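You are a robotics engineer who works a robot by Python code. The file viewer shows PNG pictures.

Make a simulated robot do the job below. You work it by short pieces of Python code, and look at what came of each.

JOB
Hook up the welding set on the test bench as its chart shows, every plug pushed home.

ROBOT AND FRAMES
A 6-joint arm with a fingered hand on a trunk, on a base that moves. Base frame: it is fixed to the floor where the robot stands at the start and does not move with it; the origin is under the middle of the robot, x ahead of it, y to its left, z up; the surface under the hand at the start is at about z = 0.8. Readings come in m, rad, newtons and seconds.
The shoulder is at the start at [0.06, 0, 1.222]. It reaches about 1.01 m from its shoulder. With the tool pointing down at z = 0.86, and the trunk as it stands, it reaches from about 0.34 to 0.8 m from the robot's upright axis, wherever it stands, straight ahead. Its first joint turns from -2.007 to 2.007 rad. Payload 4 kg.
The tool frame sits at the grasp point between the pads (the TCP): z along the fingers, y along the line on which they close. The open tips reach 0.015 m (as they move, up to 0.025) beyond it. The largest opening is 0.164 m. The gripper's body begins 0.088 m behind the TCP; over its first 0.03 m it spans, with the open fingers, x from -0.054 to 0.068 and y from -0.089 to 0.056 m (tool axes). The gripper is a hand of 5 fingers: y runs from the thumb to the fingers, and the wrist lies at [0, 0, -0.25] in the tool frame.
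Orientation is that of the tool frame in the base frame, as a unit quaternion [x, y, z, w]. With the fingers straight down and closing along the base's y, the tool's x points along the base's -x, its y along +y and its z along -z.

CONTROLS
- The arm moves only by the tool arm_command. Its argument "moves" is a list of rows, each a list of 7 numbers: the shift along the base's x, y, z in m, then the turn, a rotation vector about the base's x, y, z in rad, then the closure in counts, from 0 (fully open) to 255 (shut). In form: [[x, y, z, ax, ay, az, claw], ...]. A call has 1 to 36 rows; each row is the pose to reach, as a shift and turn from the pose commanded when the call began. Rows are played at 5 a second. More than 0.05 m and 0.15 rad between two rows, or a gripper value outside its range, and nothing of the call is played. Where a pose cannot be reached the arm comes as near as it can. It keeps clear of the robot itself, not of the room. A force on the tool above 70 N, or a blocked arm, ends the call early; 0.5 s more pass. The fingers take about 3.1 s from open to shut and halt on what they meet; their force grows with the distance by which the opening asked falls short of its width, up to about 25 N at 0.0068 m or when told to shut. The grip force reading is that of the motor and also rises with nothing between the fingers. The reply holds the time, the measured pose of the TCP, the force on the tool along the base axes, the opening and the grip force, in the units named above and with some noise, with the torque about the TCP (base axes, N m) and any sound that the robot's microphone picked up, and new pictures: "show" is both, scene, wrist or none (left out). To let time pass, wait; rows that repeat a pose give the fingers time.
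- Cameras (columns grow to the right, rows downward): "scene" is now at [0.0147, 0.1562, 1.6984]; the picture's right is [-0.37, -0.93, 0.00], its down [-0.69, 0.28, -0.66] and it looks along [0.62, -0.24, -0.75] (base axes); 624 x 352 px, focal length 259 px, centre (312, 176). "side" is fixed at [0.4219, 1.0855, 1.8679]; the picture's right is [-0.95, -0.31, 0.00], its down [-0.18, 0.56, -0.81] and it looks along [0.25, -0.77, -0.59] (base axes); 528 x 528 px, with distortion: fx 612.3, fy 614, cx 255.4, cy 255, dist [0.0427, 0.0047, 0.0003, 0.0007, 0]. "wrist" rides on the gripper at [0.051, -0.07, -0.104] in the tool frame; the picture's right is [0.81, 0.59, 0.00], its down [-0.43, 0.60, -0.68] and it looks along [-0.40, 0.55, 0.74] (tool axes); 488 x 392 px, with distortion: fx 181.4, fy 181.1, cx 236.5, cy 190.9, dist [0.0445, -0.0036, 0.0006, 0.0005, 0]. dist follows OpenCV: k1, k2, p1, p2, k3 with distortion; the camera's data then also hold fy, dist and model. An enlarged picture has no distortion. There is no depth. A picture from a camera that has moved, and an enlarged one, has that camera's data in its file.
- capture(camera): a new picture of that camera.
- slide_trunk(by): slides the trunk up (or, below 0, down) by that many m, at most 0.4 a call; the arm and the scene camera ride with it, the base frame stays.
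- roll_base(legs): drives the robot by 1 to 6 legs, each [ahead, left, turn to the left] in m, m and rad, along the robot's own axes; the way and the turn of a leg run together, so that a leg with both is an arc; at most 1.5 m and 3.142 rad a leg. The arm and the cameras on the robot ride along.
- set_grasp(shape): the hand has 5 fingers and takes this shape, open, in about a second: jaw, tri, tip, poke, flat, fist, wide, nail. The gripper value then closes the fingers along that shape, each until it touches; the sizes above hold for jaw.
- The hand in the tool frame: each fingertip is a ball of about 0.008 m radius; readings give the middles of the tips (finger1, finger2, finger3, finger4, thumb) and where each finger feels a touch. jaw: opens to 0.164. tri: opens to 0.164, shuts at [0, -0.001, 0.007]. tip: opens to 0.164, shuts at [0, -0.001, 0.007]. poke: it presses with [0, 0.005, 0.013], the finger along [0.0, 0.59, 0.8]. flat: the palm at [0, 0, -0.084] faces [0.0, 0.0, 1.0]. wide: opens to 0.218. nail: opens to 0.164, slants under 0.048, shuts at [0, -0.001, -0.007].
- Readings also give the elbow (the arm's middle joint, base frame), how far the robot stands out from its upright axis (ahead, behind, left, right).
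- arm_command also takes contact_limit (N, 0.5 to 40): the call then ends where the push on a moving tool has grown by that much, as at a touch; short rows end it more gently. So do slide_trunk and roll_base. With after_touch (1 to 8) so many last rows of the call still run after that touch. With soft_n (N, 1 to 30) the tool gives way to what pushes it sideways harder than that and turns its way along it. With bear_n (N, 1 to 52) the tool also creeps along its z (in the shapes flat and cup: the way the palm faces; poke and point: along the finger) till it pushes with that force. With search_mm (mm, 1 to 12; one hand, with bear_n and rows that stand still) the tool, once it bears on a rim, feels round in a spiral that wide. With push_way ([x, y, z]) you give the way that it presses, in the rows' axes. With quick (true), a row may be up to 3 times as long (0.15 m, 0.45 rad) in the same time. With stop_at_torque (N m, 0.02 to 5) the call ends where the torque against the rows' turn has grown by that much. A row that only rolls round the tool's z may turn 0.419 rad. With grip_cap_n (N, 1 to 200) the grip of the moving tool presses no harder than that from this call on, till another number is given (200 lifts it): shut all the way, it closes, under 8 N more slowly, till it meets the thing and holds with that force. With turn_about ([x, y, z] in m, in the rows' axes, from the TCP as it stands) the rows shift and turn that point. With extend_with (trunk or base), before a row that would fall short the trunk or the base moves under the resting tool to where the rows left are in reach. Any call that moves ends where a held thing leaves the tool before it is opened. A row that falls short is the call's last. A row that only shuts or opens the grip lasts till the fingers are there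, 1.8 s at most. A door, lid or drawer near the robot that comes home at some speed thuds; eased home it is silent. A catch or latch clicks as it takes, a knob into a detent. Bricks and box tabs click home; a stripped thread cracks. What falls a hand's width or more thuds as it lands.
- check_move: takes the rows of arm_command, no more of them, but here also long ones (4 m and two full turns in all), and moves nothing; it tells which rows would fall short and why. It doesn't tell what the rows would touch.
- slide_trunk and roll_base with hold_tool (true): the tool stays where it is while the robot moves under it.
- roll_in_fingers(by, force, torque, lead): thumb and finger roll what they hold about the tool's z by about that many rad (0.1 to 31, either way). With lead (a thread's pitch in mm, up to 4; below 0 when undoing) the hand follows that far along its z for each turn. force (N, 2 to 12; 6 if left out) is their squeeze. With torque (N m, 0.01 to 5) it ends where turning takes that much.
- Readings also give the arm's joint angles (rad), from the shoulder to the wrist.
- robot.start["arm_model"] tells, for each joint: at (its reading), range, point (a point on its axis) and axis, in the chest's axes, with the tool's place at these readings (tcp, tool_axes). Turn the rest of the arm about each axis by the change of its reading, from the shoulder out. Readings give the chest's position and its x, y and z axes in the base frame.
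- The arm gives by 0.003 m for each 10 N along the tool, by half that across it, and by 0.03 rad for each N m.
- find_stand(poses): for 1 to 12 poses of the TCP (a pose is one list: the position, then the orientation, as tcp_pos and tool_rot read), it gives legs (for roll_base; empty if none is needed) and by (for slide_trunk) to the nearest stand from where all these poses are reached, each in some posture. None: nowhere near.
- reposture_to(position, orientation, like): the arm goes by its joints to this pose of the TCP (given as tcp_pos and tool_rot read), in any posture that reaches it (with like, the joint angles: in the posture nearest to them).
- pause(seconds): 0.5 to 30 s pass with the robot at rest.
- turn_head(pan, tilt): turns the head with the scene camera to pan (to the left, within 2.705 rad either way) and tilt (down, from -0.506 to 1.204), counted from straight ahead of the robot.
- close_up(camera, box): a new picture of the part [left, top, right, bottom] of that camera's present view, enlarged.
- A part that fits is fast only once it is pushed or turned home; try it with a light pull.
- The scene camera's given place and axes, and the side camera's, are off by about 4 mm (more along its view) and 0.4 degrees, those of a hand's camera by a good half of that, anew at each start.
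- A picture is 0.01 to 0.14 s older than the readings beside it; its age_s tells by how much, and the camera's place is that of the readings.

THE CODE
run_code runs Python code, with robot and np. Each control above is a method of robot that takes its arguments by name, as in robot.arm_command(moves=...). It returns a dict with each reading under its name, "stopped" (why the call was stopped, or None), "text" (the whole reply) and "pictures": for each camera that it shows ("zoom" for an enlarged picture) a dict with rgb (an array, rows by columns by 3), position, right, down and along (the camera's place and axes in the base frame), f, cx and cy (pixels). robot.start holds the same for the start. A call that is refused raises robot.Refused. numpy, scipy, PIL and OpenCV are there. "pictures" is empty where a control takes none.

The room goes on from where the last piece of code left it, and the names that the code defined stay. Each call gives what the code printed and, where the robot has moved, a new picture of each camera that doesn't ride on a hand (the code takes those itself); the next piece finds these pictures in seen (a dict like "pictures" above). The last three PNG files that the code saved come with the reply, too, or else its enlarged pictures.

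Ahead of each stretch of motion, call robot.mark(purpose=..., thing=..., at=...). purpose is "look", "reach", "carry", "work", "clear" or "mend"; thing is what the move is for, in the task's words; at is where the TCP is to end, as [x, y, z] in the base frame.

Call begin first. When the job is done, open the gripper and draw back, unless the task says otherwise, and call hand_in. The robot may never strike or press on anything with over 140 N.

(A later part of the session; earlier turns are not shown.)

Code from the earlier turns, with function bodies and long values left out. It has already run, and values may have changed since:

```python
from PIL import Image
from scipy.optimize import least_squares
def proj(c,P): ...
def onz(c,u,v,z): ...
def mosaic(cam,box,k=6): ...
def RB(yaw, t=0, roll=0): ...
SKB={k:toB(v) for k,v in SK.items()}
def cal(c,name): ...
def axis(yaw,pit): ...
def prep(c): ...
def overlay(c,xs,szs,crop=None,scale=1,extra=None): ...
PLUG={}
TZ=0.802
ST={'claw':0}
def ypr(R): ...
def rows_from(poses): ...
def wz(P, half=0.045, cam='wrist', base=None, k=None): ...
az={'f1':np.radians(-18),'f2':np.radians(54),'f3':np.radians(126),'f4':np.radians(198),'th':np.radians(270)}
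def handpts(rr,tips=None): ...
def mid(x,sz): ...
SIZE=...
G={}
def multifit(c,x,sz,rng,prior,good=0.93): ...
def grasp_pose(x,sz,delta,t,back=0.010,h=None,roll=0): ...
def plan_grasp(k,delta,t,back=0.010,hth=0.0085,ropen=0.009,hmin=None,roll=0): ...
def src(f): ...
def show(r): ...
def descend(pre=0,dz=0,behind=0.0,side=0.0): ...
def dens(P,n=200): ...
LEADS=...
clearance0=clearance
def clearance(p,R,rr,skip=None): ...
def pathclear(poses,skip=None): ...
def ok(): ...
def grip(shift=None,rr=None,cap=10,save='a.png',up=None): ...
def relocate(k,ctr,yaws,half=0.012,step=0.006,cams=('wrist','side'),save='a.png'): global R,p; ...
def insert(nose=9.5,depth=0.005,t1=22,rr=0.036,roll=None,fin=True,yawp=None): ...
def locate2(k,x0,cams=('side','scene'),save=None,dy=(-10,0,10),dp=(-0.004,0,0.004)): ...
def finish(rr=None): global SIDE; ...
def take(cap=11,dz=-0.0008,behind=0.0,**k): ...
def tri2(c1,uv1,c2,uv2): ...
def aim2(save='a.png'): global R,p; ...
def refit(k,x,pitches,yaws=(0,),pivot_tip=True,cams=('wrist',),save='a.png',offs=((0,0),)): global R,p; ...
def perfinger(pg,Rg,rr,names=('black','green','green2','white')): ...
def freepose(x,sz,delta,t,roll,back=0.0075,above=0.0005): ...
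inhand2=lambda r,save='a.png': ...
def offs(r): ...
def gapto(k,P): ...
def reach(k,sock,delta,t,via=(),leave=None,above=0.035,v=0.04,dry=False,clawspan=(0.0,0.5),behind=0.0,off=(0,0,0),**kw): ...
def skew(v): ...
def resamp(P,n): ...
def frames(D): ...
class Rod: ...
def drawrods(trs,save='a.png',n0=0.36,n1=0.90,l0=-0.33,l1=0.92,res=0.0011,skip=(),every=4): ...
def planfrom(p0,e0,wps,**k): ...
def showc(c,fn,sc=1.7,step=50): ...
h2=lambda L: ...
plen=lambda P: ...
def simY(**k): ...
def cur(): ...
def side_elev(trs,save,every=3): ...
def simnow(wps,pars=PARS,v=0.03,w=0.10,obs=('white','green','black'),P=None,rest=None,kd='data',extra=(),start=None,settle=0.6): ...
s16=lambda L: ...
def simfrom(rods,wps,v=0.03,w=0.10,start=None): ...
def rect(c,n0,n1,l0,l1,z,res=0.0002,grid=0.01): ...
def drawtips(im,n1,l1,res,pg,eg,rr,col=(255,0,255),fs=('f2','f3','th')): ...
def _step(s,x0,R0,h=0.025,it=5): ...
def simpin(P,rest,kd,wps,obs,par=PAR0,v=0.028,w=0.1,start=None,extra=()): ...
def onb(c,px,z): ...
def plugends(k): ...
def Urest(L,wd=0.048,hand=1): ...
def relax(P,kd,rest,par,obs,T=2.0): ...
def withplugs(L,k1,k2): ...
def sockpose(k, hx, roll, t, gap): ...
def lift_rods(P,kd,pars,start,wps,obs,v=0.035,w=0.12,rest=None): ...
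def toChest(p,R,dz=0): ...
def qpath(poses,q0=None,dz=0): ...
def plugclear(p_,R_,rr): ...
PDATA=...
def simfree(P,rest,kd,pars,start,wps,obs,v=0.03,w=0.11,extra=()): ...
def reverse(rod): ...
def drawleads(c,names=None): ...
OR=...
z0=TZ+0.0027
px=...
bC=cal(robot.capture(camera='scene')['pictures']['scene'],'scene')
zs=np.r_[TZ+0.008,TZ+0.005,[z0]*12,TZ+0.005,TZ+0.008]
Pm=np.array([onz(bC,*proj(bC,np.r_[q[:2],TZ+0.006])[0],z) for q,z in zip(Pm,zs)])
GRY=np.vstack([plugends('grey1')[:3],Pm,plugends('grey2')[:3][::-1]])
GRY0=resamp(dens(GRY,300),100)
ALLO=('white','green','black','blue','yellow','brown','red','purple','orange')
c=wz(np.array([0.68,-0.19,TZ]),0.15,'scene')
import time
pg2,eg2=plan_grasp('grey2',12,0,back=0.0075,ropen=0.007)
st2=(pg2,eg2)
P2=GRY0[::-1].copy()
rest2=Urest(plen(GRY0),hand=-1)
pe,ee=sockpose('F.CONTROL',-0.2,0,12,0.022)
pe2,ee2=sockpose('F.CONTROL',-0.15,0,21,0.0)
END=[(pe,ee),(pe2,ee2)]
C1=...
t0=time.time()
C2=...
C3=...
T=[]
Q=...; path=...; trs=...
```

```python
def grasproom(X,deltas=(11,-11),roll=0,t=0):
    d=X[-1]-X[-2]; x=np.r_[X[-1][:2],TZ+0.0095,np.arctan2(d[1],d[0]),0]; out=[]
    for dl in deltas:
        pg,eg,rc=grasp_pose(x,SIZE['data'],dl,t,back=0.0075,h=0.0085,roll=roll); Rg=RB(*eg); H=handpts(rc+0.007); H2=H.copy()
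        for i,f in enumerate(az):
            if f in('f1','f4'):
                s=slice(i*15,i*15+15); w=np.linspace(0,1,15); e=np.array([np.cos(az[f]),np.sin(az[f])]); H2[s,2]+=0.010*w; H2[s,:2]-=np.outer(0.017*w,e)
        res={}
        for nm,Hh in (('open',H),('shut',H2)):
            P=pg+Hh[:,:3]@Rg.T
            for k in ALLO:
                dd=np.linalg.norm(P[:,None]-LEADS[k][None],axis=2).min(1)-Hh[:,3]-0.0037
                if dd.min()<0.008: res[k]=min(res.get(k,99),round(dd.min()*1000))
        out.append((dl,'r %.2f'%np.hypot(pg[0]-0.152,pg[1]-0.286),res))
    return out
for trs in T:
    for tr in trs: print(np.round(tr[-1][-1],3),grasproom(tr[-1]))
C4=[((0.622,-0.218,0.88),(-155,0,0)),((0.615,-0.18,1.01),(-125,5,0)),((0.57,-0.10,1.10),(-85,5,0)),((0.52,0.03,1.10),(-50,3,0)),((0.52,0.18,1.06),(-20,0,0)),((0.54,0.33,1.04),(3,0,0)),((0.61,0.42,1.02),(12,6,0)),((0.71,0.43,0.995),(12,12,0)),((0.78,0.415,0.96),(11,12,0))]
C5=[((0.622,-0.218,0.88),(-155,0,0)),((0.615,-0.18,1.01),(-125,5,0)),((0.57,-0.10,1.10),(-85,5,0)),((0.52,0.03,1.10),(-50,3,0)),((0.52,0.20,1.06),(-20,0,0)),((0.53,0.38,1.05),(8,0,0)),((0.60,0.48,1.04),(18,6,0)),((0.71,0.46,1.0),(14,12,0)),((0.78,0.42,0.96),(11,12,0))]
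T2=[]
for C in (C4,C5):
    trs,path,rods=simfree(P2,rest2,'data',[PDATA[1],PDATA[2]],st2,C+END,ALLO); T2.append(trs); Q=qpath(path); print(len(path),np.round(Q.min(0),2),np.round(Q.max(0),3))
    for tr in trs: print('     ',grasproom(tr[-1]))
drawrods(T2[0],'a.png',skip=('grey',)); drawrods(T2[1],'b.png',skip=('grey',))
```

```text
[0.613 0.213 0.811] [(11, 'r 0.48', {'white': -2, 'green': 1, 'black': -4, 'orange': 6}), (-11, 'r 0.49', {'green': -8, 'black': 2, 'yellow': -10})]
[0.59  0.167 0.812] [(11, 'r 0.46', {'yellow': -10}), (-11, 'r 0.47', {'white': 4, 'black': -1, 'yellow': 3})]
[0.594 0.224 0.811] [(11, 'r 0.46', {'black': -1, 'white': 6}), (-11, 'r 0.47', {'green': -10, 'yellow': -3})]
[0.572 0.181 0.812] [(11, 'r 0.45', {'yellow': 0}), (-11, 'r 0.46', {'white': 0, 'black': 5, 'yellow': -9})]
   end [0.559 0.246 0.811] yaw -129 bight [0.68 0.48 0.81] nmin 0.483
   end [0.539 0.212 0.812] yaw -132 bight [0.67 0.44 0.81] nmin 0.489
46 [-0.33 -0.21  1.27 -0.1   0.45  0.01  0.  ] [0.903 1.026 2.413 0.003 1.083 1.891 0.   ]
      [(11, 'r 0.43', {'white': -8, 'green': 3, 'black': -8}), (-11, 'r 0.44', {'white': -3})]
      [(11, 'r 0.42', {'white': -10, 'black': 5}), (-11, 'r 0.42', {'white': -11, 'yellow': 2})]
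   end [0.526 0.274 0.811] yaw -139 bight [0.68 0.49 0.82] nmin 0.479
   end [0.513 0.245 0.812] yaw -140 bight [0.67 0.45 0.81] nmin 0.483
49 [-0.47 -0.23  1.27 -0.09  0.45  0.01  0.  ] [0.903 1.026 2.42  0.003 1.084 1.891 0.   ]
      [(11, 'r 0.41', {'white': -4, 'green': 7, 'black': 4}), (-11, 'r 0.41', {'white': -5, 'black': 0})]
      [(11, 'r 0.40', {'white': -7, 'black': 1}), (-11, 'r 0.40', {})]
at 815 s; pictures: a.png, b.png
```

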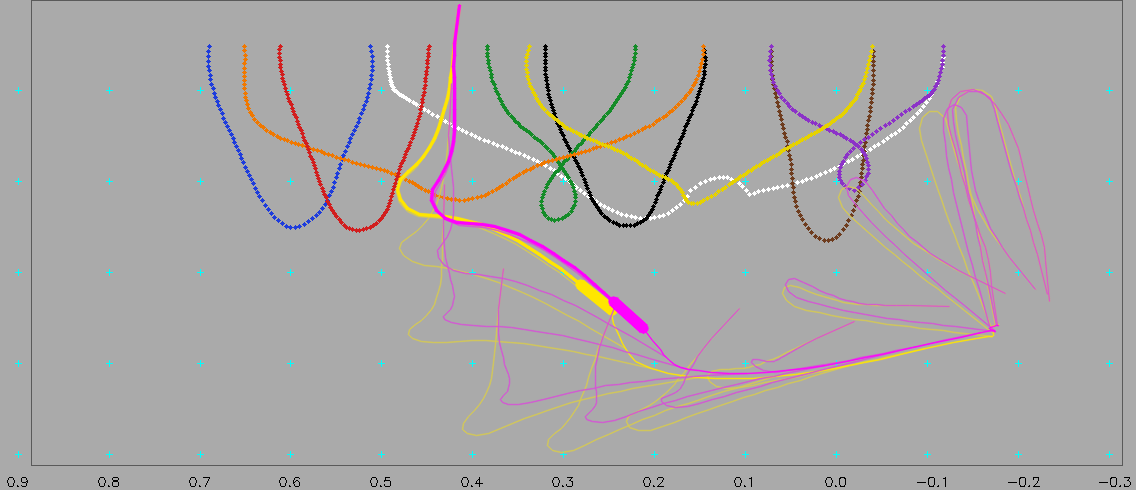

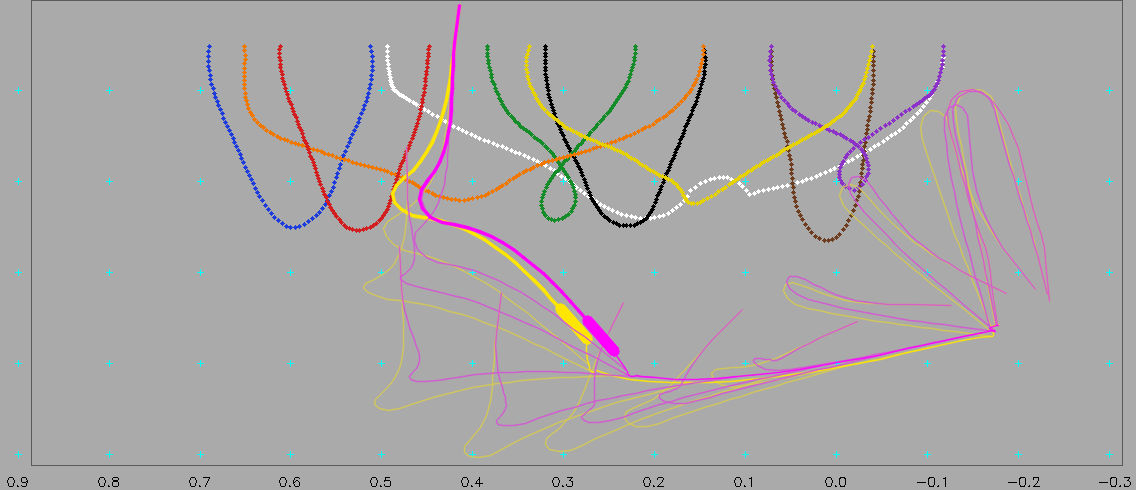

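```python
ST['yaw']=ypr(ST['R'])[0]; e=ypr(ST['R']); print(ST['p'],e)
LV=[(ST['p']+[-0.005,0,0.024],(e[0],e[1],0)),(ST['p']+[-0.05,-0.005,0.065],(e[0]-2,15,0))]
VIA=[((0.69,0.50,1.02),(-20,5,0)),((0.62,0.2,1.01),(-75,0,0)),((0.605,-0.08,0.96),(-130,0,0)),((0.614,-0.2,0.895),(-156,0,0))]
x,sz=PLUG['grey2']; a=axis(x[3],0); u=np.array([-a[1],a[0],0]); Q=x[:3]-a*(sz[1]-0.0075)
print([(round(float(-(q-Q)@a)*1000),round(float((q-Q)@u)*1000,1)) for q in GRY0[::-1][6:22:2]])
for d in (12,14,16,18,-11):
    pg,eg=plan_grasp('grey2',d,0,back=0.0075,ropen=0.007); print(d,[perfinger(pg,RB(*eg),rr,('grey',)) for rr in (G['ro'],G['rc'])])
x,sz=PLUG['grey1']; a=axis(x[3],0); u=np.array([-a[1],a[0],0]); Q=x[:3]-a*(sz[1]-0.0075)
print([(round(float(-(q-Q)@a)*1000),round(float((q-Q)@u)*1000,1)) for q in GRY0[6:22:2]])
reach('grey2','F.CONTROL',12,0,via=VIA,leave=LV,back=0.0075,ropen=0.007,dry=True)
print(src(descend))
```

```text
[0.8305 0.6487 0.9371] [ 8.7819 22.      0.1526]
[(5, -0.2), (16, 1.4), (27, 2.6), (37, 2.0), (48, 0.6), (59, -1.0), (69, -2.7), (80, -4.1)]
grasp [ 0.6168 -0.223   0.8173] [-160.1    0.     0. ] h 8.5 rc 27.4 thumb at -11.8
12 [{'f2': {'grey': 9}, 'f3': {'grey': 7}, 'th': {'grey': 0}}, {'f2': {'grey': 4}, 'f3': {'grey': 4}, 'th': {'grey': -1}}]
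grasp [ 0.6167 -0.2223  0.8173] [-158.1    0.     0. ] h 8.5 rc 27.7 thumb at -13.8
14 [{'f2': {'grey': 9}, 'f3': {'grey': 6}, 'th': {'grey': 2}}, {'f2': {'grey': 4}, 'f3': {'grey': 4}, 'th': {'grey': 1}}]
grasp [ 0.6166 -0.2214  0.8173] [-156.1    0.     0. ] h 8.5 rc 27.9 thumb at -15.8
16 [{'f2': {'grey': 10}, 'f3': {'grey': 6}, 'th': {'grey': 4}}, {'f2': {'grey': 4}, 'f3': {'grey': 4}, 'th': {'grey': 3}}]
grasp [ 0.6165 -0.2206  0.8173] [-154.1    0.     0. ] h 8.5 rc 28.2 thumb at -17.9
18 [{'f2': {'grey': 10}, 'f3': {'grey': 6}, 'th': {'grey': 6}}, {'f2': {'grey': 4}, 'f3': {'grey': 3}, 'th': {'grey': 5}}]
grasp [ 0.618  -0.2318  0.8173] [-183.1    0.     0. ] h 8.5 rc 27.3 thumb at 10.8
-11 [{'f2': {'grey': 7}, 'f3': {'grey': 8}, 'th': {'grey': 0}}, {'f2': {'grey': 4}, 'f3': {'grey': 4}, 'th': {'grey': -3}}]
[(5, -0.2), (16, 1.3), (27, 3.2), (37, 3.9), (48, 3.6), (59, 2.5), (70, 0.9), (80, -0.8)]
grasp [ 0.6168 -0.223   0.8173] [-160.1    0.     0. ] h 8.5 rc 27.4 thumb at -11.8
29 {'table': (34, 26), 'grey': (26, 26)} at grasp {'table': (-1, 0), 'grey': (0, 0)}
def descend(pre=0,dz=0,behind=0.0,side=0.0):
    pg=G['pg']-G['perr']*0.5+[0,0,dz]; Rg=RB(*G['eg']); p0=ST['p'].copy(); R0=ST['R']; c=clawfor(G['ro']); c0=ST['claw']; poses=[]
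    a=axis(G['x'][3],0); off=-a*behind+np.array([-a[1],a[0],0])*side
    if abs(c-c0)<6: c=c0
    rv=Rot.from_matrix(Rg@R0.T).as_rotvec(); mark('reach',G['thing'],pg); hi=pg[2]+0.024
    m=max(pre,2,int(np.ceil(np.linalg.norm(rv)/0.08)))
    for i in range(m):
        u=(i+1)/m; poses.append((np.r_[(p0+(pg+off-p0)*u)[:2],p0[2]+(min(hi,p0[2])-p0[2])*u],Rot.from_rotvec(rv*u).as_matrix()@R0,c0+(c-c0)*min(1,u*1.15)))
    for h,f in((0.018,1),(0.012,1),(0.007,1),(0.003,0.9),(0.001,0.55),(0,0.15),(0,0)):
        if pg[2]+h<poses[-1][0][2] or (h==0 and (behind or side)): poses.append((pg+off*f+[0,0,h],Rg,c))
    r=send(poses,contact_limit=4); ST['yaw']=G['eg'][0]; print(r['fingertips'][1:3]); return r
at 815 s; pictures: scene, side
```

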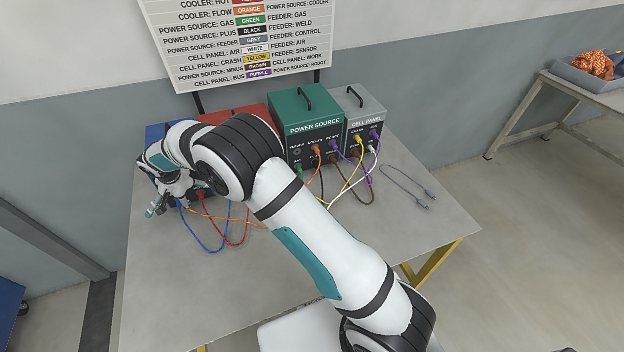

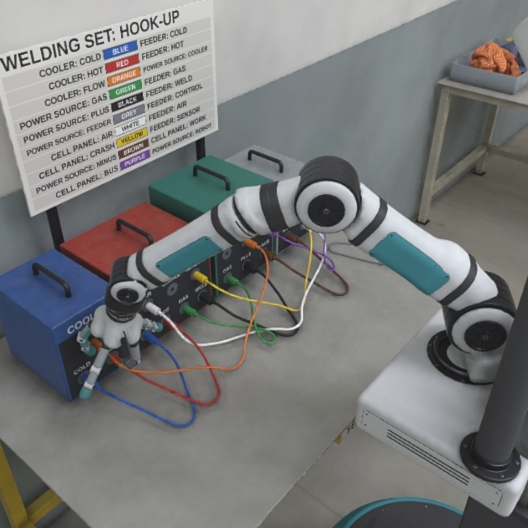

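```python
for k in ('F.CONTROL','P.FEEDER'):
    for hx in (-0.22,-0.13,0.13,0.2):
        for t,gap in ((12,0.02),(12,0.008),(21,0.0)):
            p_,e_=sockpose(k,hx,0,t,gap); R_=RB(*e_); cl=clearance0(p_,R_,0.027)
            print(k,hx,t,gap,'unit %.0f'%(cl['unit']*1000),plugclear(p_,R_,0.027),perfinger(p_,R_,0.027,ALLO))
```

```text
F.CONTROL -0.22 12 0.02 unit 9 {} {}
F.CONTROL -0.22 12 0.008 unit -3 {} {}
F.CONTROL -0.22 21 0.0 unit -7 {} {}
F.CONTROL -0.13 12 0.02 unit 12 {} {}
F.CONTROL -0.13 12 0.008 unit -0 {} {}
F.CONTROL -0.13 21 0.0 unit -5 {} {}
F.CONTROL 0.13 12 0.02 unit 12 {} {}
F.CONTROL 0.13 12 0.008 unit -0 {} {}
F.CONTROL 0.13 21 0.0 unit -5 {} {'f4': {'yellow': 11}}
F.CONTROL 0.2 12 0.02 unit 9 {} {}
F.CONTROL 0.2 12 0.008 unit -3 {} {}
F.CONTROL 0.2 21 0.0 unit -7 {} {'f4': {'yellow': 7}}
P.FEEDER -0.22 12 0.02 unit 9 {} {}
P.FEEDER -0.22 12 0.008 unit -3 {} {}
P.FEEDER -0.22 21 0.0 unit -7 {} {'f1': {'yellow': 5}}
P.FEEDER -0.13 12 0.02 unit 12 {} {}
P.FEEDER -0.13 12 0.008 unit -0 {} {'f1': {'yellow': 11}}
P.FEEDER -0.13 21 0.0 unit -4 {} {'f1': {'yellow': 0}}
P.FEEDER 0.13 12 0.02 unit 12 {} {'f1': {'yellow': 4}}
P.FEEDER 0.13 12 0.008 unit -0 {} {'f1': {'yellow': 0}}
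P.FEEDER 0.13 21 0.0 unit -4 {'F.SENSOR': (6, 'f1')} {'f1': {'yellow': -10}}
P.FEEDER 0.2 12 0.02 unit 10 {} {'f1': {'yellow': 2}}
P.FEEDER 0.2 12 0.008 unit -2 {'F.SENSOR': (10, 'f1')} {'f1': {'yellow': -2}}
P.FEEDER 0.2 21 0.0 unit -6 {'F.SENSOR': (-3, 'f1')} {'f1': {'yellow': -10}}
at 815 s; pictures: none, as the robot has not moved
```

```python
r=reach('grey2','F.CONTROL',12,0,via=VIA,leave=LV,back=0.0075,ropen=0.007)
```

```text
grasp [ 0.6168 -0.223   0.8173] [-160.1    0.     0. ] h 8.5 rc 27.4 thumb at -11.8
29 {'table': (34, 26), 'grey': (26, 26)} at grasp {'table': (-1, 0), 'grey': (0, 0)}
t 821.7 p [ 0.6173 -0.2225  0.8539] ytr [-160.    -0.1   -0.1] F [ 0.6  0.7 -0.3] w 0.0534 g 0.0 | joints allow a turn about the tool's z of: [1.047, -4.887]
[[0.0205, 0.0281, 0.0061], [-0.0199, 0.0283, 0.0067]]
aim grey2 d [-2.1 -1.1 -2.6] [-0.6 -1.5] inl 0.93 n 102 track [ 1.4  0.3 -1.3] [ 0.1 -0.1 -0.1]
at 822 s; pictures: scene, side, a.png
```

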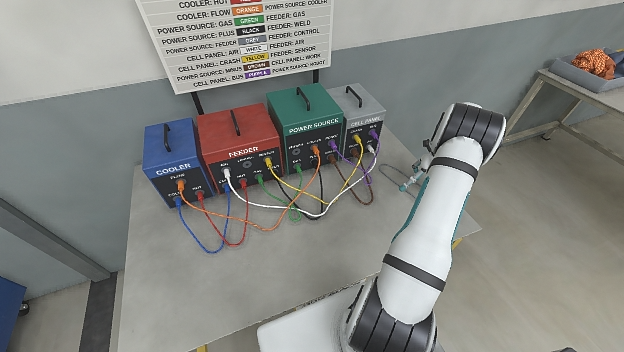

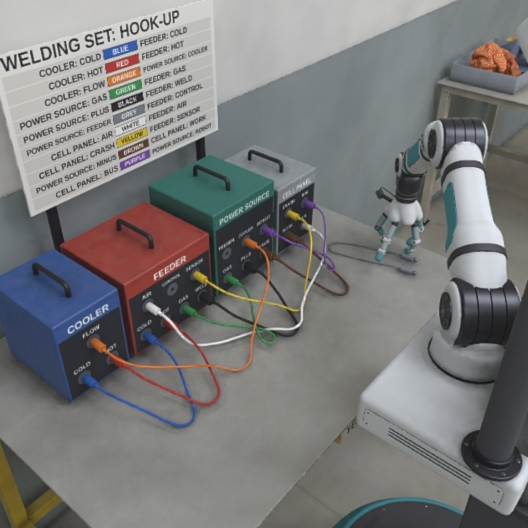

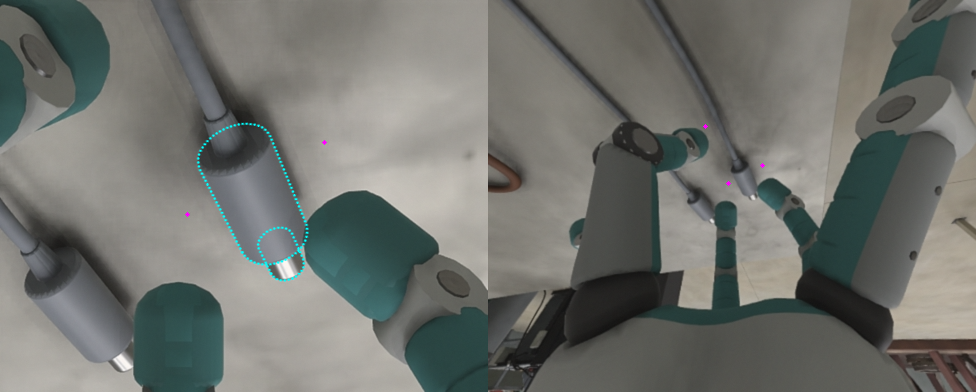

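```python
SIDE=robot.capture(camera='side')['pictures']['side']
cS=cal(mosaic('side',[130,190,370,400],k=5),'side'); cC=cal(mosaic('scene',[200,125,400,245],k=6),'scene')
Image.fromarray(drawleads(cS,ALLO)).save('a.png'); Image.fromarray(drawleads(cC,ALLO)).save('b.png')
w=robot.capture(camera='wrist')['pictures']['wrist']; x,sz=PLUG['grey2']; c=wz(mid(x,sz)+axis(*x[3:])*0.002,0.04,base=w)
Image.fromarray(np.hstack([overlay(c,[x],[sz],scale=1.3),overlay(c,[G['x']],[sz],scale=1.3)])).save('c.png'); print(x,G['x']); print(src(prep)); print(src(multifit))
```

```text
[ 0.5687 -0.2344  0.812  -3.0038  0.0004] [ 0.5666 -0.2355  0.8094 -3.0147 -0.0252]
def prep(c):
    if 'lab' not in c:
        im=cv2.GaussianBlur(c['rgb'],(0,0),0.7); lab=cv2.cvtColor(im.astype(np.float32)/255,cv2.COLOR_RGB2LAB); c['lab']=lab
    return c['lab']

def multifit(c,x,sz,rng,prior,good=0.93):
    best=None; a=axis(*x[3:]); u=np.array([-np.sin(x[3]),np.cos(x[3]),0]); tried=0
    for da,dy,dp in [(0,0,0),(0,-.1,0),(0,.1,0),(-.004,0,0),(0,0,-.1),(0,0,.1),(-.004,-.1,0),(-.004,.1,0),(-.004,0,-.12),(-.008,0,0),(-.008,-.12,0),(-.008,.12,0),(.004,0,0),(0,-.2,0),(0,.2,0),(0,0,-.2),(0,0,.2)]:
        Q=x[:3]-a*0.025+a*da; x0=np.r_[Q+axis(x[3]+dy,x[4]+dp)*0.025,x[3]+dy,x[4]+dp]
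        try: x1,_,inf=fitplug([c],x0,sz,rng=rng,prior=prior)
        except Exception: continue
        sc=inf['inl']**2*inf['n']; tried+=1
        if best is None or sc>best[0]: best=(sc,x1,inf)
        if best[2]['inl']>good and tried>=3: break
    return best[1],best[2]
at 822 s; pictures: a.png, b.png, c.png
```

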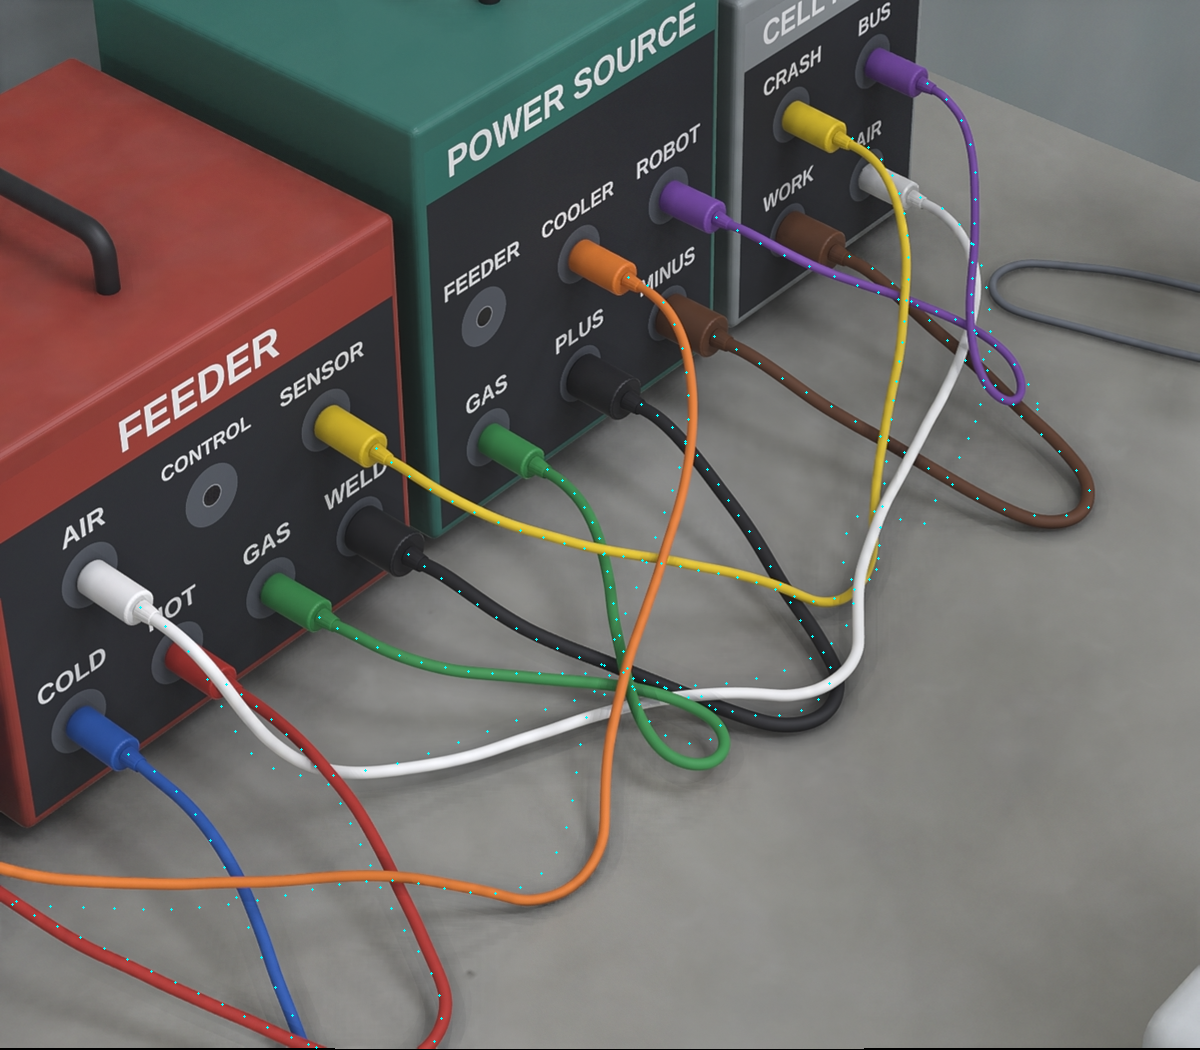

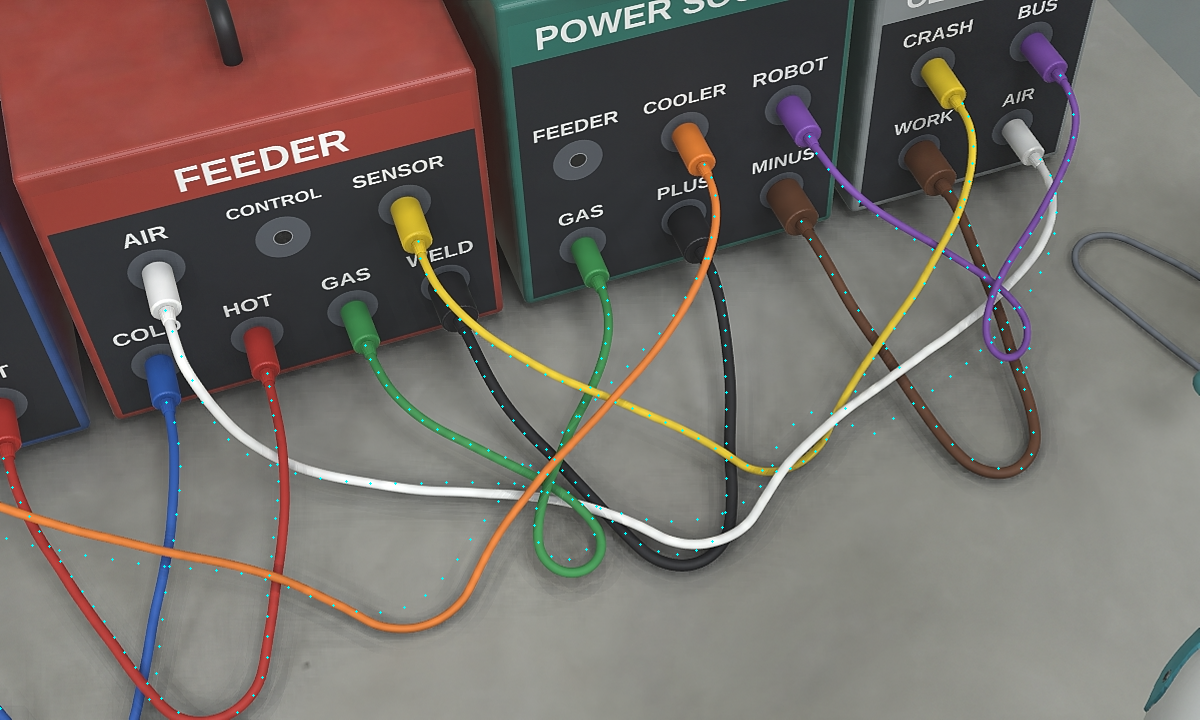

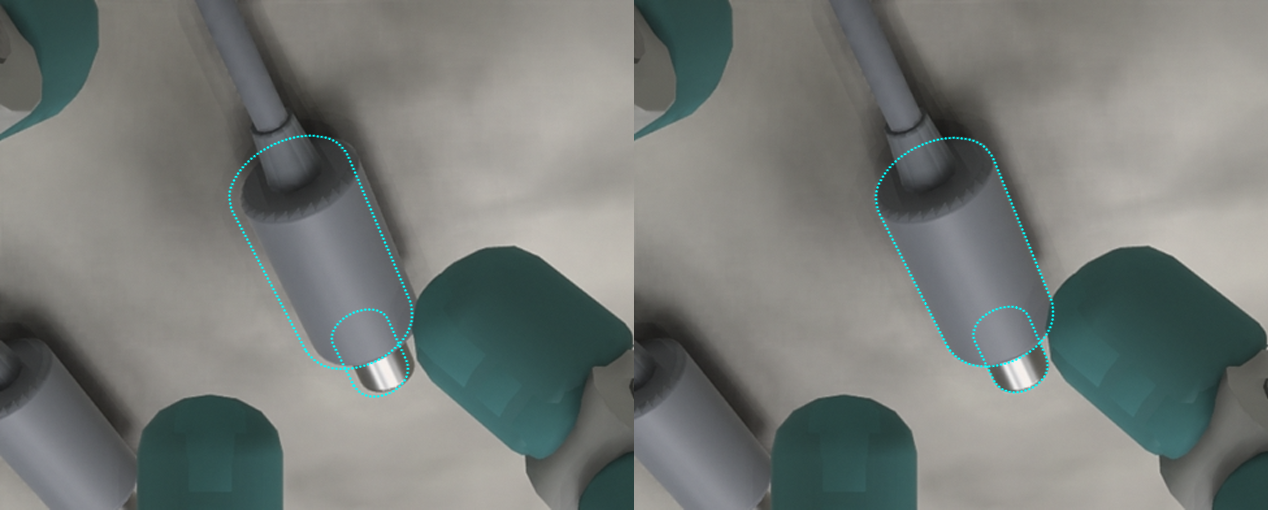

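```python
r=take(dz=-0.001)
if r is not None and 'touch' in r: print(offs(r))
```

```text
t 823.8 p [ 0.6155 -0.2257  0.8163] ytr [-160.5   -0.1   -0.2] F [0.  0.2 1.7] w 0.0533 g 0.1 | touch: [-, -, [-0.0181, 0.0287, 0.0157], -, -] ; joints allow a turn about the tool's z of: [1.047, -4.887]
[[0.0205, 0.0281, 0.0061], [-0.0199, 0.0283, 0.0067]]
aim grey2 d [ 0.1 -0.6 -1.1] [-0.7 -2.6] inl 0.92 n 84 track [ 2.9  0.1 -0.4] [ 0.3  0.  -0.2]
corr tool [-0.4 -0.2 -2.6] yaw err -0.4 face [-6.4 48.9  4.2]
   825.7 g 10.6 w 0.0305 gap 30.0 [[93.3, -30.0, 4.0], [16.0, 14.6, 4.8], [-13.9, 12.0, 4.1], [0.3, -12.9, 1.7]] [0, 1, 1, 0, 0] [-0.3 -0.  -0.1]
   826.3 g 0.0 w 0.0279 gap 32.6 [[96.3, -31.2, 1.1], [17.3, 15.9, 6.9], [-15.2, 13.5, 5.6], [0.1, -18.7, 5.2]] [0, 1, 1, 0, 0] [0.  0.4 1.5]
   827.2 g 0.1 w 0.0273 gap 30.5 [[112.9, -37.4, -10.9], [14.9, 20.0, 8.0], [-15.6, 20.2, 8.3], [0.2, -24.2, 8.5]] [0, 1, 1, 0, 1] [0.5 1.3 3.7]
   827.7 g 0.1 w 0.0281 gap 30.5 [[112.9, -37.4, -10.9], [14.9, 20.0, 8.0], [-15.6, 20.2, 8.3], [0.4, -24.0, 7.2]] [0, 1, 1, 0, 0] [0.5 0.6 4. ]
hand [-4.6 44.7  4.8] [-0.178  0.983  0.037] | inl 0.94 n 54 | yaw/pit [-170.7   -2.1]
dq 25.0 Q [-0.2 20.1  3.9]
axis below tips -4.3 tips from rear [ 7.3 13. ]
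[2.3 0. ]
at 828 s; pictures: scene, side, a.png
```

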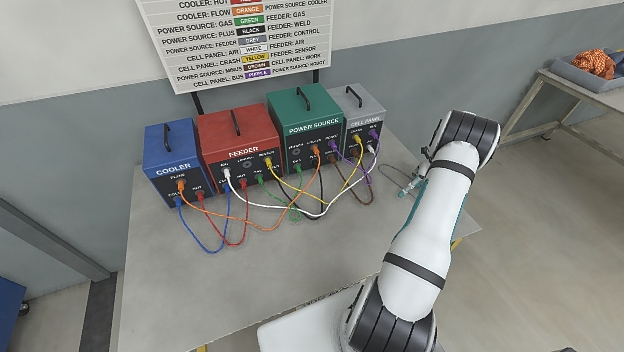

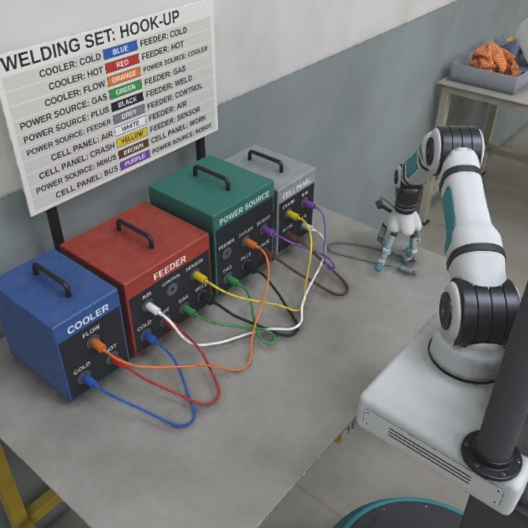

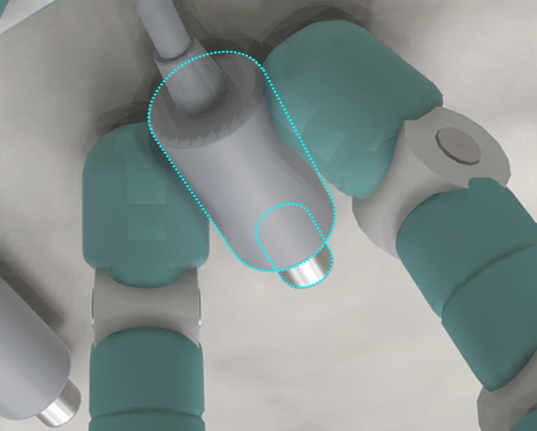

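```python
def fitlead(pC,pS_,zinit,ends,lam=0.35):
    UC=resamp(np.c_[dens(pC,300),np.zeros(300)],50)[:,:2]; US=dens(pS_,600)
    z0=np.interp(np.linspace(0,1,50),np.linspace(0,1,len(zinit)),zinit)
    def pts(z): return np.array([onz(cC,u,v,zz) for (u,v),zz in zip(UC,z)])
    A=pts(np.zeros(50)+0.8); Dz=(pts(np.zeros(50)+0.9)-A)/0.1
    def rs(z):
        P=A+Dz*(z-0.8)[:,None]; U=proj(cS,P); d=np.linalg.norm(U[:,None]-US[None],axis=2).min(1)
        return np.r_[d/2,np.linalg.norm(np.diff(P,2,axis=0),axis=1)*1000*lam*3,np.maximum(TZ+0.003-z,0)*3000]
    so=least_squares(rs,z0,x_scale=0.003); P=A+Dz*(so.x-0.8)[:,None]; print('rms px',np.sqrt(np.mean((so.fun[:50]*2)**2)).round(1),'len',plen(P).round(3))
    return resamp(np.vstack([ends[0],P,ends[1]]),150)
wS=[(150,612),(190,645),(230,700),(270,745),(320,768),(370,773),(440,762),(520,740),(600,716),(660,700),(720,693),(780,694),(825,685),(852,660),(858,610),(865,560),(882,510),(915,450),(950,385),(972,320),(977,270),(960,228),(922,200)]
wC=[(170,322),(180,360),(205,405),(245,443),(295,467),(360,482),(440,492),(520,497),(580,505),(630,520),(670,540),(705,544),(740,530),(765,495),(790,460),(830,420),(880,382),(930,347),(975,315),(1020,270),(1048,228),(1053,190),(1040,162)]
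oS=[(638,285),(670,310),(690,360),(693,420),(685,480),(665,555),(645,620),(622,690),(608,760),(604,830),(590,870),(560,893),(525,900),(470,888),(400,877),(320,879),(240,882),(120,882),(0,868),(-60,855),(-120,835)]
oC=[(706,175),(716,210),(710,260),(685,310),(650,355),(610,400),(560,455),(520,505),(490,550),(470,595),(440,620),(405,628),(370,620),(320,595),(275,575),(200,558),(120,543),(50,523),(0,507)]
yS=[(385,455),(430,488),(490,520),(560,540),(660,558),(740,573),(790,592),(830,602),(858,592),(873,555),(877,490),(888,420),(902,330),(905,260),(895,195),(870,158),(848,143)]
yC=[(420,253),(435,290),(470,325),(520,357),(570,382),(620,402),(690,430),(735,460),(765,471),(800,465),(822,440),(845,395),(880,345),(920,285),(955,220),(973,165),(970,125),(958,105)]
e_=lambda k:SKB[k]-[0.035,0,0]
Wn=fitlead(wC,wS,[0.935,0.87,0.84,0.83,0.82,0.82,0.83,0.84,0.845,0.855],(e_('F.AIR'),e_('L.AIR')))
On=fitlead(oC,oS,[0.935,0.91,0.88,0.85,0.82,0.81,0.83,0.86,0.89],(e_('P.COOLER'),np.array([[0.775,0.64,0.92],[0.81,0.651,0.933],e_('C.FLOW')])))
Yn=fitlead(yC,yS,[0.935,0.89,0.85,0.82,0.81,0.84,0.88,0.92,0.935],(e_('F.SENSOR'),e_('L.CRASH')))
for L in (Wn,On,Yn): print(np.round(L[::10],3).tolist())
LEADS.update(white=Wn,orange=On,yellow=Yn)
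Image.fromarray(drawleads(cS,ALLO)).save('a.png')
```

```text
rms px 1.7 len 0.785
rms px 1.2 len 0.592
rms px 0.9 len 0.563
[[0.85, 0.494, 0.937], [0.806, 0.491, 0.914], [0.788, 0.47, 0.867], [0.775, 0.43, 0.832], [0.753, 0.38, 0.82], [0.729, 0.331, 0.82], [0.699, 0.284, 0.823], [0.661, 0.244, 0.818], [0.656, 0.193, 0.82], [0.685, 0.147, 0.831], [0.705, 0.096, 0.838], [0.721, 0.043, 0.843], [0.738, -0.009, 0.845], [0.762, -0.059, 0.849], [0.797, -0.101, 0.856], [0.848, -0.118, 0.857]]
[[0.849, 0.146, 0.937], [0.805, 0.156, 0.928], [0.772, 0.184, 0.906], [0.748, 0.223, 0.89], [0.728, 0.265, 0.876], [0.711, 0.306, 0.855], [0.694, 0.345, 0.83], [0.669, 0.379, 0.807], [0.674, 0.425, 0.81], [0.7, 0.461, 0.831], [0.721, 0.5, 0.851], [0.734, 0.542, 0.873], [0.753, 0.583, 0.892], [0.77, 0.624, 0.912], [0.802, 0.649, 0.93], [0.85, 0.65, 0.937]]
[[0.849, 0.338, 0.937], [0.813, 0.338, 0.93], [0.783, 0.319, 0.912], [0.76, 0.291, 0.894], [0.742, 0.261, 0.877], [0.728, 0.229, 0.858], [0.711, 0.2, 0.836], [0.692, 0.172, 0.816], [0.69, 0.134, 0.814], [0.71, 0.105, 0.832], [0.727, 0.074, 0.85], [0.743, 0.043, 0.87], [0.761, 0.014, 0.89], [0.782, -0.013, 0.91], [0.811, -0.033, 0.927], [0.849, -0.04, 0.937]]
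at 828 s; pictures: a.png
```

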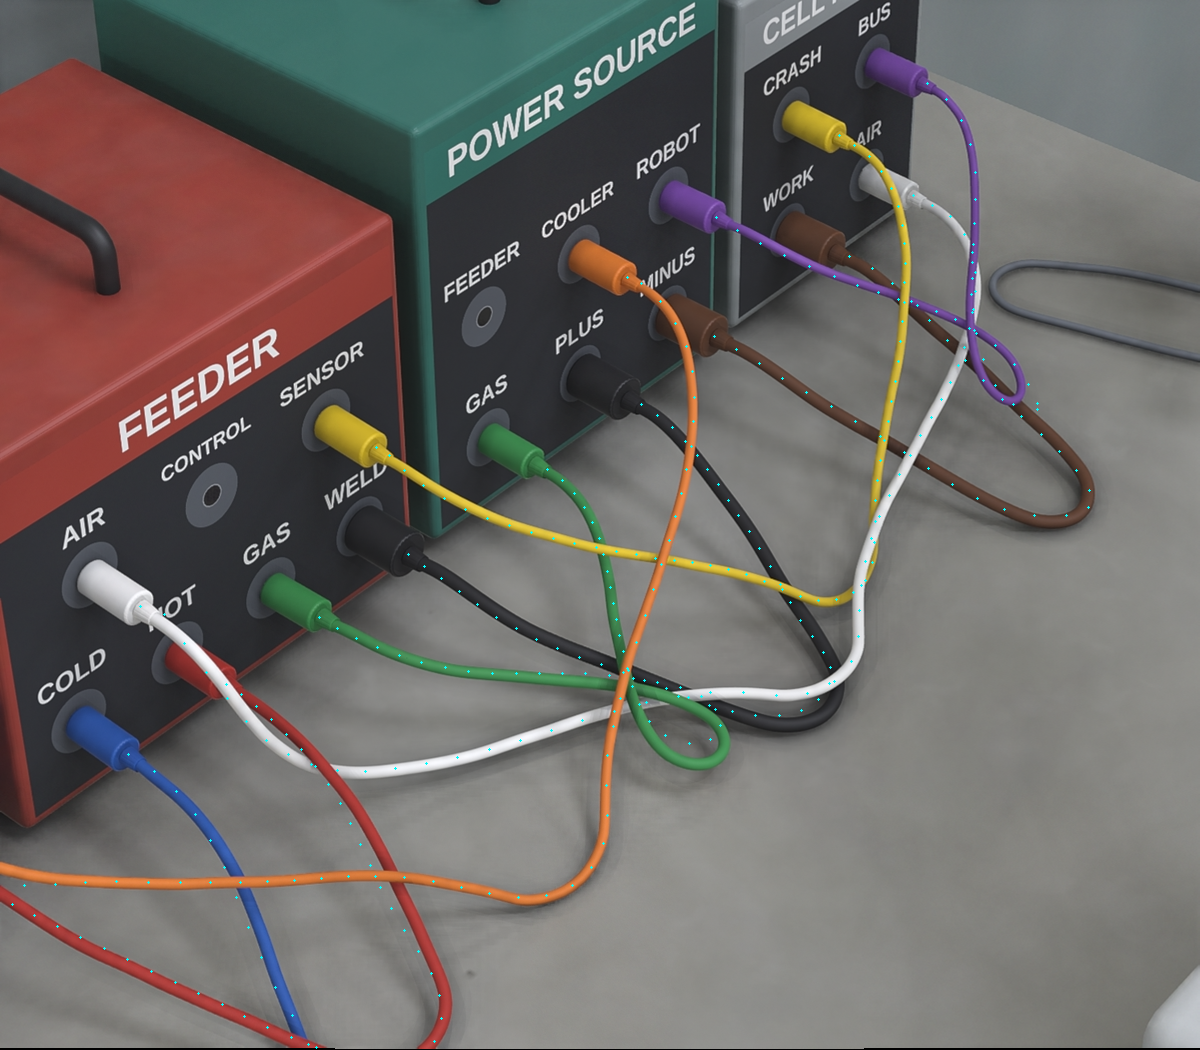

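```python
def grasproom(X,deltas=(11,-11),roll=0,t=0,x=None):
    if x is None: d=X[-1]-X[-2]; x=np.r_[X[-1][:2],TZ+0.0095,np.arctan2(d[1],d[0]),0]
    out=[]
    for dl in deltas:
        pg,eg,rc=grasp_pose(x,SIZE['data'],dl,t,back=0.0075,h=0.0075,roll=roll); Rg=RB(*eg); H=handpts(rc+0.007); res={}
        for u in (0,0.5,1):
            H2=H.copy()
            for i,f in enumerate(az):
                if f in('f1','f4'):
                    s=slice(i*15,i*15+15); w=np.linspace(0,1,15); e=np.array([np.cos(az[f]),np.sin(az[f])]); H2[s,2]+=0.015*w*u**0.8; H2[s,:2]-=np.outer(0.021*w*u,e)
            P=pg+H2[:,:3]@Rg.T
            for k in ALLO:
                dd=np.linalg.norm(P[:,None]-LEADS[k][None],axis=2).min(1)-H2[:,3]-0.0037
                if dd.min()<0.012: res[k]=min(res.get(k,99),round(dd.min()*1000))
        out.append((dl,'r %.2f'%np.hypot(pg[0]-0.152,pg[1]-0.286),res))
    return out
st2=cur(); print(st2)
C6=[((0.62,-0.22,0.88),(-156,0,0)),((0.615,-0.18,1.01),(-125,5,0)),((0.58,-0.10,1.10),(-85,5,0)),((0.545,0.03,1.10),(-50,3,0)),((0.535,0.20,1.06),(-20,0,0)),((0.535,0.40,1.05),(8,0,0)),((0.59,0.52,1.05),(20,5,0)),((0.70,0.49,1.01),(15,12,0)),((0.78,0.425,0.962),(11,12,0))]
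C7=[((0.62,-0.22,0.88),(-156,0,0)),((0.615,-0.18,1.01),(-125,5,0)),((0.58,-0.10,1.10),(-85,5,0)),((0.545,0.03,1.12),(-50,3,0)),((0.535,0.20,1.12),(-20,0,0)),((0.535,0.38,1.12),(8,0,0)),((0.58,0.48,1.10),(20,5,0)),((0.69,0.47,1.02),(15,12,0)),((0.78,0.425,0.962),(11,12,0))]
T3=[]
for C in (C6,C7):
    trs,path,rods=simfree(P2,rest2,'data',[PDATA[1],PDATA[2]],st2,C+END,ALLO); T3.append(trs); Q=qpath(path); print(len(path),np.round(Q.min(0),2),np.round(Q.max(0),3))
    for tr in trs: i=np.unravel_index(tr[:,:,0].argmin(),tr.shape[:2]); print('     ',grasproom(tr[-1]),'front',np.round(tr[i],3))
drawrods(T3[0],'a.png',skip=('grey',)); drawrods(T3[1],'b.png',skip=('grey',))
```

```text
(array([ 0.6142, -0.2244,  0.8158]), (np.float64(-160.72843568558977), np.float64(-0.0), np.float64(0.0)))
   end [0.514 0.298 0.811] yaw -142 bight [0.68 0.5  0.82] nmin 0.488
   end [0.5   0.271 0.812] yaw -143 bight [0.67 0.47 0.81] nmin 0.488
51 [-0.56 -0.19  1.27 -0.1   0.45  0.02  0.  ] [ 0.904  1.023  2.383 -0.     1.089  1.903  0.   ]
      [(11, 'r 0.40', {'green': 0}), (-11, 'r 0.41', {'white': 7, 'black': 9})] front [0.4   0.416 0.871]
      [(11, 'r 0.39', {'white': 8, 'black': 9}), (-11, 'r 0.39', {})] front [0.435 0.389 0.859]
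   end [0.51  0.282 0.811] yaw -144 bight [0.68 0.48 0.81] nmin 0.486
   end [0.507 0.255 0.812] yaw -141 bight [0.67 0.46 0.81] nmin 0.488
50 [-0.49 -0.28  1.27 -0.1   0.45  0.02  0.  ] [ 0.904  1.023  2.285 -0.     1.135  1.903  0.   ]
      [(11, 'r 0.40', {'white': 7, 'black': 7}), (-11, 'r 0.40', {'white': 8})] front [0.406 0.426 0.935]
      [(11, 'r 0.39', {'white': 0, 'black': 3}), (-11, 'r 0.40', {'white': 8})] front [0.44  0.374 0.915]
at 828 s; pictures: a.png, b.png
```

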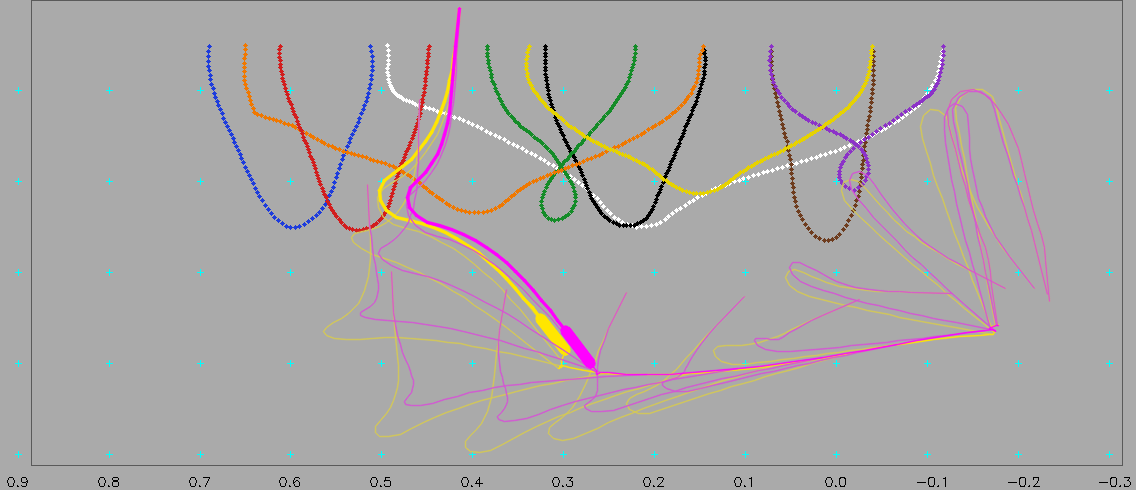

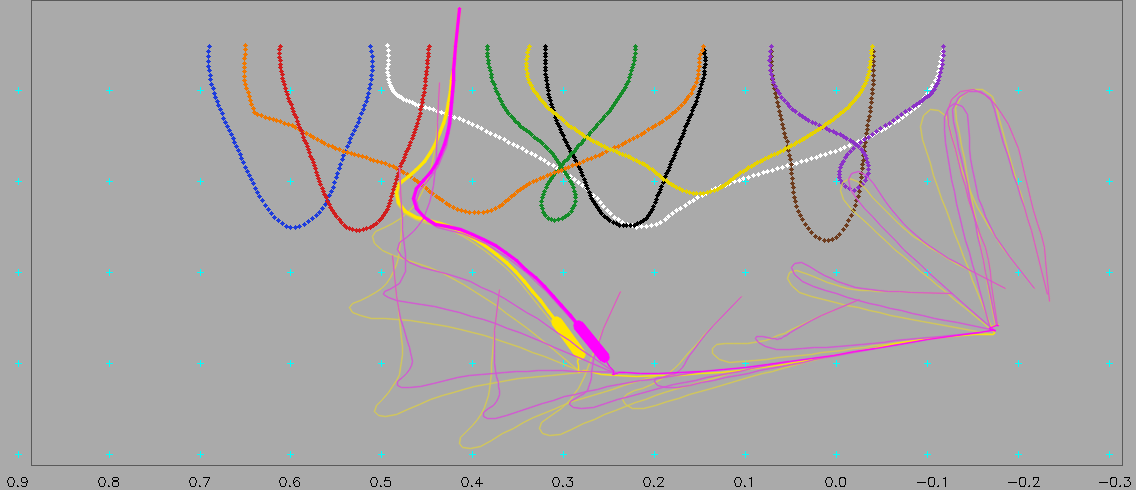

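```python
C8=[((0.614,-0.223,0.89),(-156,0,0)),((0.60,-0.20,1.02),(-128,4,0)),((0.57,-0.12,1.10),(-88,5,0)),((0.545,0.03,1.11),(-50,3,0)),((0.54,0.20,1.09),(-20,0,0)),((0.545,0.385,1.09),(8,0,0)),((0.595,0.495,1.08),(20,5,0)),((0.695,0.475,1.015),(15,12,0)),((0.78,0.425,0.962),(11,12,0))]
trs,path,rods=simfree(P2,rest2,'data',PDATA,st2,C8+END,ALLO); Q=qpath(path); print(len(path),np.round(Q.min(0),2),np.round(Q.max(0),3))
for tr in trs:
    n=len(tr)//2
    print({k:round(float(min(np.linalg.norm(resamp(X,80)[:,None]-LEADS[k][None],axis=2).min() for X in tr[:n]))*1000) for k in('white','purple','brown')},grasproom(tr[-1]))
drawrods(trs,'a.png',skip=('grey',))
X=trs[2][-1]; d=X[-1]-X[-2]; x=np.r_[X[-1][:2],TZ+0.0095,np.arctan2(d[1],d[0]),0]
for dl in(11,-11):
    pg,eg,rc=grasp_pose(x,SIZE['data'],dl,0,back=0.0075,h=0.0075); print(pg,eg,np.round(qpath([(pg+[0,0,h],RB(*eg)) for h in(0.2,0.1,0.035,0)]),2))
    print(robot.check_move(moves=rows_from([(pg+[0,0,h],RB(*eg),200) for h in(0.2,0.1,0.035,0)]))['text'])
```

```text
end [0.513 0.274 0.812] yaw -141 bight [0.68 0.48 0.81] nmin 0.492
   end [0.516 0.284 0.811] yaw -142 bight [0.68 0.49 0.82] nmin 0.491
   end [0.507 0.257 0.812] yaw -141 bight [0.67 0.46 0.81] nmin 0.493
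50 [-0.51 -0.22  1.27 -0.08  0.45  0.02  0.  ] [ 0.904  1.023  2.317 -0.     1.102  1.903  0.   ]
{'white': 52, 'purple': 34, 'brown': 89} [(11, 'r 0.40', {'white': 6, 'black': 6}), (-11, 'r 0.40', {'white': 3, 'black': 8})]
{'white': 47, 'purple': 35, 'brown': 87} [(11, 'r 0.40', {'white': 8, 'green': 8, 'black': 8}), (-11, 'r 0.41', {'white': 2, 'black': 6})]
{'white': 53, 'purple': 38, 'brown': 90} [(11, 'r 0.39', {'white': 0, 'black': 3}), (-11, 'r 0.40', {'white': 8})]
[0.5427 0.2914 0.8163] (np.float64(-130.04000147523692), 0, 0) [[-0.02 -0.09  2.4  -0.    0.83  2.29  0.  ]
 [-0.02  0.16  2.46 -0.    0.52  2.29  0.  ]
 [-0.02  0.37  2.44 -0.    0.33  2.29  0.  ]
 [-0.02  0.48  2.42 -0.    0.24  2.29  0.  ]]
every row is in reach
fingertips at the last pose, as now bent (base frame): [[0.698, -0.017, 0.828], [0.603, 0.044, 0.808], [0.588, 0.07, 0.808], [0.592, 0.181, 0.826], [0.633, 0.077, 0.81]]
[0.548  0.2849 0.8163] (np.float64(-152.04000147523692), 0, 0) [[ 0.   -0.08  2.39 -0.    0.83  2.65  0.  ]
 [ 0.    0.17  2.44 -0.    0.53  2.65  0.  ]
 [ 0.    0.37  2.43 -0.    0.34  2.66  0.  ]
 [ 0.    0.49  2.41 -0.    0.25  2.66  0.  ]]
every row is in reach
fingertips at the last pose, as now bent (base frame): [[0.663, -0.051, 0.828], [0.597, 0.041, 0.808], [0.593, 0.071, 0.808], [0.639, 0.172, 0.826], [0.638, 0.06, 0.81]]
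at 828 s; pictures: scene, side, a.png
```

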